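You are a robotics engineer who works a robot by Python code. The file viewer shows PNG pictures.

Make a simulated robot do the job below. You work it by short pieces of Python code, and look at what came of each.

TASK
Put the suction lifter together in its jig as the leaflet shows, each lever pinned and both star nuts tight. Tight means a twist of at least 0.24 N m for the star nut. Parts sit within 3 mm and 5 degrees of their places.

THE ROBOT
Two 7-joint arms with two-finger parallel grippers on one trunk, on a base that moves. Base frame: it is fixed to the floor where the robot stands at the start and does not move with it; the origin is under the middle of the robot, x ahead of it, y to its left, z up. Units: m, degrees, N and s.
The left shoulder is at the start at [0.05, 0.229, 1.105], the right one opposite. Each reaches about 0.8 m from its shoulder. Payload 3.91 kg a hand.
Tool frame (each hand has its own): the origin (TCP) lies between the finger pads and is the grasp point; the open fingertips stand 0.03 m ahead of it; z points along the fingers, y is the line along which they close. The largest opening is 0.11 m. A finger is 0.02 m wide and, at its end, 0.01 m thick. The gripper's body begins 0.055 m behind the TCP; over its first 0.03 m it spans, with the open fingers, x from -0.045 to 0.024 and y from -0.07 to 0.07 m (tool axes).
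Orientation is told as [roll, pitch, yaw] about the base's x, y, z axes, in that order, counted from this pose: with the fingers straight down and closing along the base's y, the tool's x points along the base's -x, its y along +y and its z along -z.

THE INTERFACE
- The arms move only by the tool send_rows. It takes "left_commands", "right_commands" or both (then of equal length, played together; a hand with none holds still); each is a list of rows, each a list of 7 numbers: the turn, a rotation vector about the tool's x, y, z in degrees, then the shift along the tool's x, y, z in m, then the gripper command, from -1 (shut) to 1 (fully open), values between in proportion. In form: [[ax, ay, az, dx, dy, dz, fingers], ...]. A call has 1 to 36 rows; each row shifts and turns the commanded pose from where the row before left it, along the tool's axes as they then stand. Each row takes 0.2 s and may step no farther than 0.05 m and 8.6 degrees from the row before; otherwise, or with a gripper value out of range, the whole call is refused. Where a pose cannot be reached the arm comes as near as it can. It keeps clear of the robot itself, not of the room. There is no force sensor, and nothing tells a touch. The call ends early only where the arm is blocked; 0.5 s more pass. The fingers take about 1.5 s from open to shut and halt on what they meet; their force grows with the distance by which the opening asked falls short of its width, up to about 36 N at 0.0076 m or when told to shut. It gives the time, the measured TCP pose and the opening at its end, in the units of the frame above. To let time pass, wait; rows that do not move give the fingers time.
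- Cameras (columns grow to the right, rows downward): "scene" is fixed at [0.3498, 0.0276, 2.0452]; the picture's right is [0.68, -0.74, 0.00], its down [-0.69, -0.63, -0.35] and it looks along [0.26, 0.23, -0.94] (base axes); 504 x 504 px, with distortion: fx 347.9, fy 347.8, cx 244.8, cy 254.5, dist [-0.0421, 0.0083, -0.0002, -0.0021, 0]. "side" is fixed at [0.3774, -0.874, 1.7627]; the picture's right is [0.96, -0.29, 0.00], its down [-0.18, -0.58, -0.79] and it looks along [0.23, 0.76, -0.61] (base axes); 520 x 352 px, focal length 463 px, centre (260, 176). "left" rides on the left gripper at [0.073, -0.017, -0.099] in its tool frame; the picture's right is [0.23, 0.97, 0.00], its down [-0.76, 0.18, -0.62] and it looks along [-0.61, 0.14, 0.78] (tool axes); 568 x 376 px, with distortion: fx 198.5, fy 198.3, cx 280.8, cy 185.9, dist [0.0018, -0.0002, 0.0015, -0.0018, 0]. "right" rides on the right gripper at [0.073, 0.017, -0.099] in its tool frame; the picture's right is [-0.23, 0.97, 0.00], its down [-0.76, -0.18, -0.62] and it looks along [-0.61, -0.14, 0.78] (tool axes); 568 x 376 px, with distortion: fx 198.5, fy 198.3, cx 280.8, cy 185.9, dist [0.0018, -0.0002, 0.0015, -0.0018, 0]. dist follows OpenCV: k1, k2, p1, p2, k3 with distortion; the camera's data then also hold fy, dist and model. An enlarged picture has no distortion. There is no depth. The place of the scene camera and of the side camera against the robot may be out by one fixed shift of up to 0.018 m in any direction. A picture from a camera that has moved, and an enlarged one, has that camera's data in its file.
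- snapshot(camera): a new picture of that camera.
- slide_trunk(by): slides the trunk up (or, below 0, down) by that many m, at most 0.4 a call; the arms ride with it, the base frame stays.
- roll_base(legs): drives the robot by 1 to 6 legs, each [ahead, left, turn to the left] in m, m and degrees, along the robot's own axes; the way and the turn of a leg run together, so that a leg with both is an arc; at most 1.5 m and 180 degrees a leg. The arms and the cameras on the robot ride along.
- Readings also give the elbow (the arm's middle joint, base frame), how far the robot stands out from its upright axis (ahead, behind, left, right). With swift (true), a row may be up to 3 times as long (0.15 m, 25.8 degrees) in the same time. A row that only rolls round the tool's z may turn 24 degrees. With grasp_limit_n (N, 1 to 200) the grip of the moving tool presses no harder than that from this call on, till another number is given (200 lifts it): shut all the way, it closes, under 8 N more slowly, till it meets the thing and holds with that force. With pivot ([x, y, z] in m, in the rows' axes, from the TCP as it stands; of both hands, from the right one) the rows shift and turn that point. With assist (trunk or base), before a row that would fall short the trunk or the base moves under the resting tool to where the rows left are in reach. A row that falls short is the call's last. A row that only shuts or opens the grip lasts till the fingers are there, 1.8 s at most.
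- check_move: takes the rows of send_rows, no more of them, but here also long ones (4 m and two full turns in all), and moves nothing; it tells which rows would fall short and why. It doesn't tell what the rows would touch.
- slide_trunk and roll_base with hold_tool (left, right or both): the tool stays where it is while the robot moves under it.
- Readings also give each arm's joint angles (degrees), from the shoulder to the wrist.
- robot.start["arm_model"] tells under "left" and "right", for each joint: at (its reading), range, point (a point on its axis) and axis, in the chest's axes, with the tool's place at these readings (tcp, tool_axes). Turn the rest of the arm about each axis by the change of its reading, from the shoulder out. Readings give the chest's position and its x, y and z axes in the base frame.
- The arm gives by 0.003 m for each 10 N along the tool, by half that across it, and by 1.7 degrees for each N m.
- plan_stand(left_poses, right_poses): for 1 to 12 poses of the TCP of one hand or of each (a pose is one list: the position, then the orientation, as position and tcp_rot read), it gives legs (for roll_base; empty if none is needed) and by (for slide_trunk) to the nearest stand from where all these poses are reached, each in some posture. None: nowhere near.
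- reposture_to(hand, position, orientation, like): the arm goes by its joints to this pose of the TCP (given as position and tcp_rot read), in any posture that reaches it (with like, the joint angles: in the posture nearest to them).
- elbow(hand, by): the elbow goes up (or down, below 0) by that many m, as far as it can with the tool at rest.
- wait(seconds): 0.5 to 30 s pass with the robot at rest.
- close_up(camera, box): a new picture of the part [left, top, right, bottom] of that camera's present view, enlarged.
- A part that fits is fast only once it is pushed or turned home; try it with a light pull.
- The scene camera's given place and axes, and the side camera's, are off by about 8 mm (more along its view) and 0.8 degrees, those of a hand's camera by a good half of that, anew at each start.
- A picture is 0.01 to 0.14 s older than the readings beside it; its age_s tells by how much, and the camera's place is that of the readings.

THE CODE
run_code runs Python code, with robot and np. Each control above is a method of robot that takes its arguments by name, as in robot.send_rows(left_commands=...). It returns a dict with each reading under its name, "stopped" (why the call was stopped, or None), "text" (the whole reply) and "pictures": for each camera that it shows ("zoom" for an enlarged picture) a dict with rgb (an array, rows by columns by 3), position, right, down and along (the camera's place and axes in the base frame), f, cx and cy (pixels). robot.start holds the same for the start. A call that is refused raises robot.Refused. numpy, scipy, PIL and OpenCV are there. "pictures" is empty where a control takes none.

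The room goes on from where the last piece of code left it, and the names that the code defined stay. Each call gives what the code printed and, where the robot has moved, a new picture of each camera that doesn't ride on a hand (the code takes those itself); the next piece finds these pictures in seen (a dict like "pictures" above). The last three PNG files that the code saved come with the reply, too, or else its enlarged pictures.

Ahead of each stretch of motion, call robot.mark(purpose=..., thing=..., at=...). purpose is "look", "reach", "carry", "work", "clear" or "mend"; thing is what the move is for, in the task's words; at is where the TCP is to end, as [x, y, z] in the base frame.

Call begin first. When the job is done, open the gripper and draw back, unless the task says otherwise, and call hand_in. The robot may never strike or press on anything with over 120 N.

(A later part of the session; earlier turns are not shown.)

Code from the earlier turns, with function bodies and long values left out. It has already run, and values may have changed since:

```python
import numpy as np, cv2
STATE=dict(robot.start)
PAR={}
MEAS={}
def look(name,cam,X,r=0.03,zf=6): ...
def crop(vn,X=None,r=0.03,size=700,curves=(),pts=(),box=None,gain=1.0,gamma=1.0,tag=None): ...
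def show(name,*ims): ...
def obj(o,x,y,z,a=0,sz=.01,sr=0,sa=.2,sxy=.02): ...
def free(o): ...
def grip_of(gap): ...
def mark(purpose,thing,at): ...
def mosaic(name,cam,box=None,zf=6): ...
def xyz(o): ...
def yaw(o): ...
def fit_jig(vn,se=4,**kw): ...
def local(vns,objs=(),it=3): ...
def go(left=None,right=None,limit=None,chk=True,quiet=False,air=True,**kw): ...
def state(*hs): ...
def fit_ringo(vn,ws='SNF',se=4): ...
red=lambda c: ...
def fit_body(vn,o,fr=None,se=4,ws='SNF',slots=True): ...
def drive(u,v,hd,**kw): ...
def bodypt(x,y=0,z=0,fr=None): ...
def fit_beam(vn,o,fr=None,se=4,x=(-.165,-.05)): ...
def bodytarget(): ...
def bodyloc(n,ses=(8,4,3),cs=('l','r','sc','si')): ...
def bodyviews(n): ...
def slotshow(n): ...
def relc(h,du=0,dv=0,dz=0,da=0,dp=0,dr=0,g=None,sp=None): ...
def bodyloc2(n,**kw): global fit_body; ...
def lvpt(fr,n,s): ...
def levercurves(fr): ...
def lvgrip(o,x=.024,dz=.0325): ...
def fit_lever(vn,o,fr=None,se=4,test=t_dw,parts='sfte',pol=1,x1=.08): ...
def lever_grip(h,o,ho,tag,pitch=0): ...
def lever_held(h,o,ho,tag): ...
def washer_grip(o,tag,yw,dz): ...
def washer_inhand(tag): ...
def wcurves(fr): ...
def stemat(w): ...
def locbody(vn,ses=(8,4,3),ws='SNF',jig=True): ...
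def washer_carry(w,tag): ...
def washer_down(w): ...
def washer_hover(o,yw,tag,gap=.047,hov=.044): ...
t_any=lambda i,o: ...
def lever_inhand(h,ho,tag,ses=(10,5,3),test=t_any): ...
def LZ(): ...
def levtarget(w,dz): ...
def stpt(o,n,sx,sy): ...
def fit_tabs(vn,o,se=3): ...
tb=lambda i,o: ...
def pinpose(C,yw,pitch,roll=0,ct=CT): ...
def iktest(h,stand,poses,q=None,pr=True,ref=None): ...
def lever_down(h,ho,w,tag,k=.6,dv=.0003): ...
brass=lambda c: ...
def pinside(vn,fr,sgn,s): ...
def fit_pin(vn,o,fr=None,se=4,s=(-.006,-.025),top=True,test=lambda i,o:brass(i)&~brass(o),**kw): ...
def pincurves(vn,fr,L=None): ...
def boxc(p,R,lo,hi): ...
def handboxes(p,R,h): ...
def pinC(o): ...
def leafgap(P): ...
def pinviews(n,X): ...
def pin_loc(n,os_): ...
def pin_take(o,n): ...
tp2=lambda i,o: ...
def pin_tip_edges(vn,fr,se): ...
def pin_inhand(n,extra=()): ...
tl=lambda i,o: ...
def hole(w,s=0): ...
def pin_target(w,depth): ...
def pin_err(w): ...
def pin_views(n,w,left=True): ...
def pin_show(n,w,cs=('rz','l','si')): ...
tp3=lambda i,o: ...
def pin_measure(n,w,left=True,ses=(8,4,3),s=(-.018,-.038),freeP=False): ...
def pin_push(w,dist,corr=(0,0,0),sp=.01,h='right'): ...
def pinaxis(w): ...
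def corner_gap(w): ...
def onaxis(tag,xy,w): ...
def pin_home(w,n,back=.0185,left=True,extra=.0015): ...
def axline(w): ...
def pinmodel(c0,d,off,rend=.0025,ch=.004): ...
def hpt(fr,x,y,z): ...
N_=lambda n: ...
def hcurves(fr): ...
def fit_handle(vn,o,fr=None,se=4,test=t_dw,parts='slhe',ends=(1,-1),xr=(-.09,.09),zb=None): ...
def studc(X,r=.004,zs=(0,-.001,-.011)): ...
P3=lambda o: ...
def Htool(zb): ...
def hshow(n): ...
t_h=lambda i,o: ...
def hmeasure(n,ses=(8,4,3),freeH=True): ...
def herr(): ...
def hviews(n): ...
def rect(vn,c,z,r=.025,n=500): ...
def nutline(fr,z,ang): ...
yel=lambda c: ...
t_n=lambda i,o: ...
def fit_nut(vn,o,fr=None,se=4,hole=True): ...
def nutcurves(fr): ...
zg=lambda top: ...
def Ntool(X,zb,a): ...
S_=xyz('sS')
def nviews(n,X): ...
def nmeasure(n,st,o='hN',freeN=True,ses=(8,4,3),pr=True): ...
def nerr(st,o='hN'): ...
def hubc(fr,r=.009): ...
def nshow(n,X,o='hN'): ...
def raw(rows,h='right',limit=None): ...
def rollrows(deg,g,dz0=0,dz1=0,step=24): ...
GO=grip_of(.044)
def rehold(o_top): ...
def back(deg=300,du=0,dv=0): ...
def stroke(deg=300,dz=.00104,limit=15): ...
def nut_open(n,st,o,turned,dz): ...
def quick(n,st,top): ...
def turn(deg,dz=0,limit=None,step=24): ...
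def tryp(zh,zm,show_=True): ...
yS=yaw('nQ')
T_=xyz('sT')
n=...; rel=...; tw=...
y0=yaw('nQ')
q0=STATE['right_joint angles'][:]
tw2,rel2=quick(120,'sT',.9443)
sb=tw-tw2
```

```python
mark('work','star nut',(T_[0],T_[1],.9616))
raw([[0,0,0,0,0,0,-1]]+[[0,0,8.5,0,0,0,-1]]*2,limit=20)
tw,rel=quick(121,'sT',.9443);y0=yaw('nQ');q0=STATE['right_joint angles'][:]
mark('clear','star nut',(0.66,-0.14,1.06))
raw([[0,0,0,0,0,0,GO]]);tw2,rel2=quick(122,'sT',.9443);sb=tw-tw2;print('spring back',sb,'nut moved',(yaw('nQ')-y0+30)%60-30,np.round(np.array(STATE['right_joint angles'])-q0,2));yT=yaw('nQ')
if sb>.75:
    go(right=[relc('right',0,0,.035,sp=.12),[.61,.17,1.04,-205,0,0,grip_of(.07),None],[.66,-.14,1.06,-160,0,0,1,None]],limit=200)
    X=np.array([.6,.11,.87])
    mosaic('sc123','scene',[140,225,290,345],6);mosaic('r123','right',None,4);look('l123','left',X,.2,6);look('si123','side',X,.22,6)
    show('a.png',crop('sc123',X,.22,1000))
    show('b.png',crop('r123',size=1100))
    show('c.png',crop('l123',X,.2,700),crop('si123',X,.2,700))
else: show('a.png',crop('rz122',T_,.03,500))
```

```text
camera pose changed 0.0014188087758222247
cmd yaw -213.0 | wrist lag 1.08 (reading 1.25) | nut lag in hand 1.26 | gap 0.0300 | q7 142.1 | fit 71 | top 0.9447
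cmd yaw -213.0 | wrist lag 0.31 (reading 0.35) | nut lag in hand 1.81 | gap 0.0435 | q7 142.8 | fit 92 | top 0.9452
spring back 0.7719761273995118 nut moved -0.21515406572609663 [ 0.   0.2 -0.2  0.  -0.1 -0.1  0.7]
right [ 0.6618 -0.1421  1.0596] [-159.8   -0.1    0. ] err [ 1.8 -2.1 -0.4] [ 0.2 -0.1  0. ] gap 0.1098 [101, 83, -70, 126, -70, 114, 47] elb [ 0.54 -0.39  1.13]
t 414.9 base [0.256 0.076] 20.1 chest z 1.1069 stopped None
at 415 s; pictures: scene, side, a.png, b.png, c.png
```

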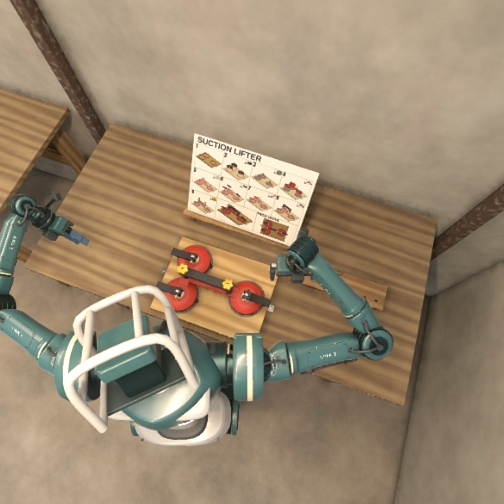

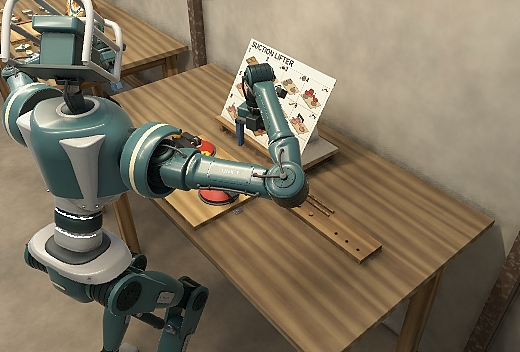

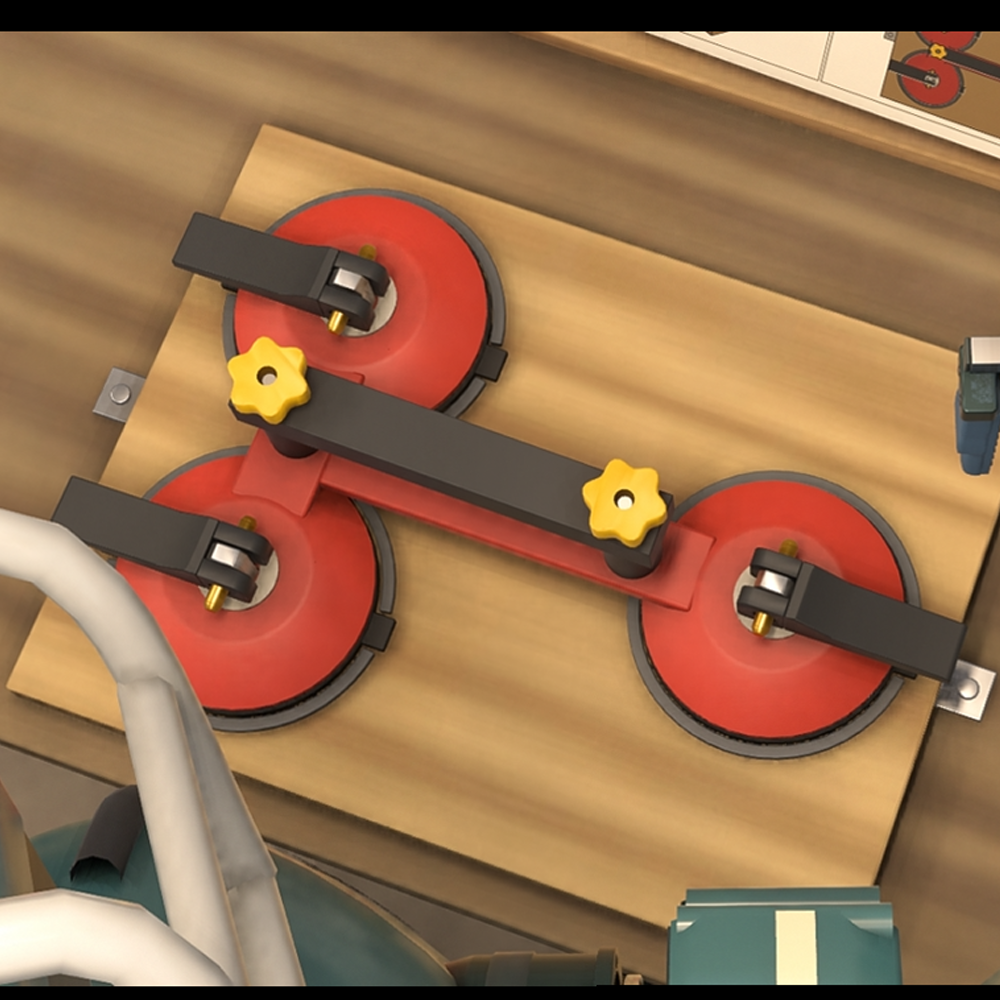

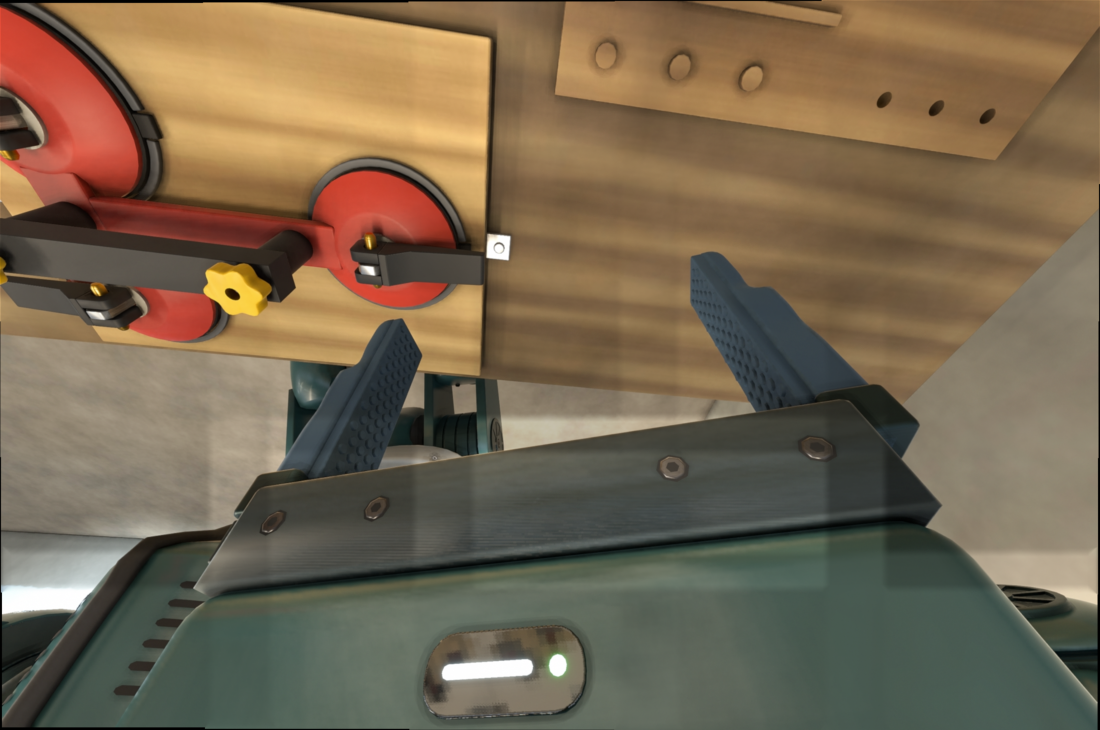

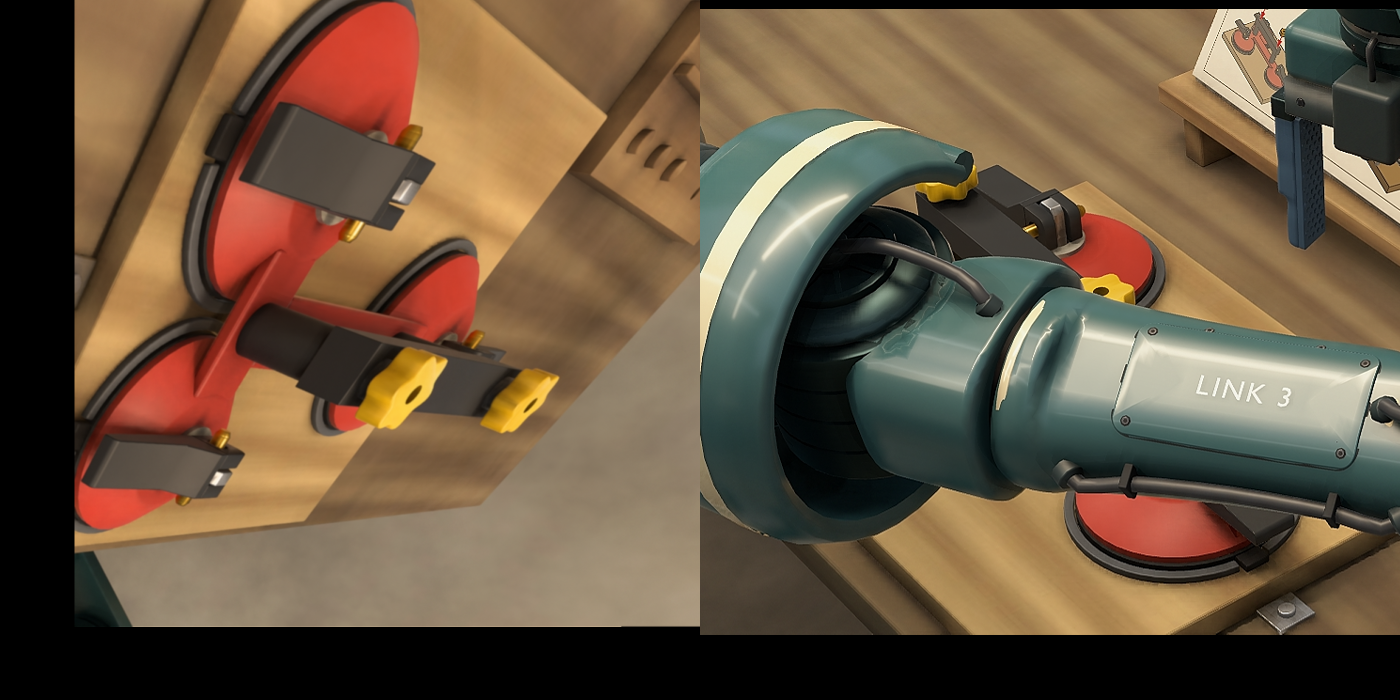

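```python
vs=['sc123','l123','r123','si123']
obj('nS',*S_[:2],.9445,yS,sz=.001,sr=.01,sxy=.001,sa=.1);obj('nT',*T_[:2],.9445,yT,sz=.001,sr=.01,sxy=.001,sa=.1)
for k in [k for k in MEAS if ':nS:' in k or ':nT:' in k or ':HB:' in k]: del MEAS[k]
for se in(6,4,3):
    for vn in vs[:3]:
        fit_body(vn,'B',se=se,slots=False);fit_ringo(vn,se=se);fit_jig(vn,se);fit_handle(vn,'HB',se=se,test=t_h,parts='sle')
        for o in('nS','nT'): fit_nut(vn,o,se=se)
        for w in'SNF': fit_lever(vn,'L'+w,se=se,test=tl)
    local(vs[:3],['nS','nT','HB','LS','LN','LF','B'])
tilt=lambda o:np.round(np.degrees([PAR[o+'.rx'],PAR[o+'.ry']]),2)
for o in('B','HB','nS','nT','LS','LN','LF'): print(o,np.round(xyz(o),4),round(yaw(o),2),tilt(o))
print('nut turned since release',(yaw('nS')-yS+30)%60-30,(yaw('nT')-yT+30)%60-30)
ims=[]
for w in'NFS':
    cs=xyz('p'+w)+[0,0,PAR['st.hz']];c,d=pinaxis(w);print(w,'lever hole - stem hole',np.round((hole(w)-cs)*1e3,2))
    ims.append(crop('sc123',cs,.03,480,curves=pinmodel(cs,d,0)[:2],gamma=.7))
show('a.png',*ims)
look('l124S','left',S_,.04,6);look('r124S','right',S_,.04,6)
show('b.png',crop('l123',T_-[0,0,.005],.03,480,gamma=.55),crop('l124S',S_-[0,0,.005],.03,480,gamma=.55),crop('r124S',S_-[0,0,.005],.03,480,gamma=.55))
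state()
```

```text
B [0.6006 0.2077 0.8446] 89.78 [ 0.04 -0.  ]
HB [0.6002 0.1273 0.9263] -90.75 [-0.01  0.16]
nS [0.5998 0.0475 0.9443] -206.43 [ 0.06 -0.05]
nT [0.6003 0.2076 0.9445] -210.76 [0.15 0.  ]
LS [ 0.6    -0.0181  0.8681] -89.45 [-0.08 -0.26]
LN [0.5333 0.2075 0.8679] 89.59 [ 0.3  -0.53]
LF [0.6666 0.2066 0.867 ] 89.9 [-0.04 -1.08]
nut turned since release 0.29680045166966806 0.16845754530089607
N lever hole - stem hole [ 0.54 -0.43  0.17]
F lever hole - stem hole [-0.38 -0.77 -0.74]
S lever hole - stem hole [ 0.14 -0.02  0.33]
left [0.5666 0.5636 0.9996] [180.1  -0.3  29.9] err [ 0.8 -0.7 -1.6] [-0.   0.1 -0. ] gap 0.0421 [82, 64, -67, 81, -65, 105, 4] elb [0.28 0.62 1.09]
right [ 0.6618 -0.1421  1.0596] [-159.8   -0.1    0. ] err [ 0.7 -1.  -0.1] [ 0.1 -0.1  0.1] gap 0.1098 [101, 83, -70, 126, -70, 114, 47] elb [ 0.54 -0.39  1.13]
t 414.9 base [0.256 0.076] 20.1 chest z 1.1069 stopped None
at 415 s; pictures: a.png, b.png
```

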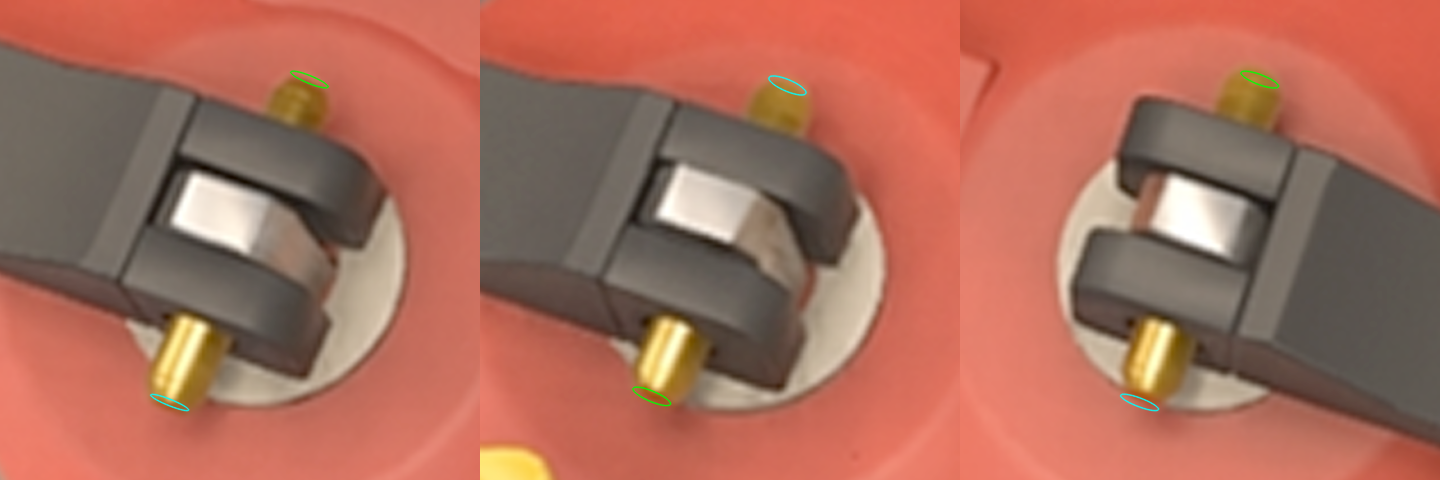

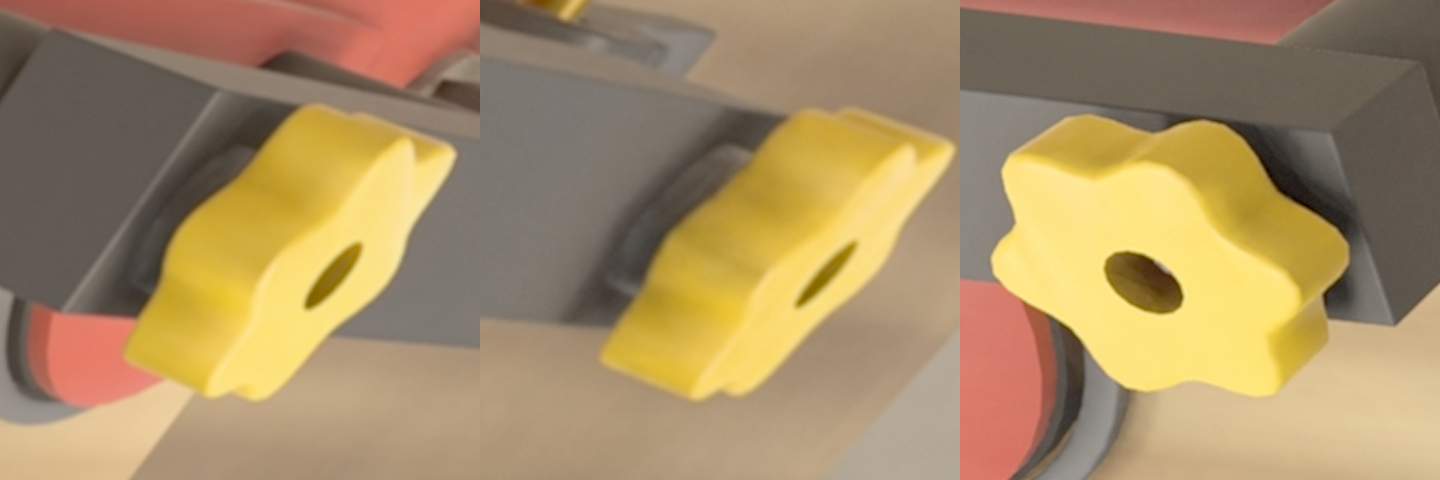

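Request:
hand_in()

```text
Handed in.
```

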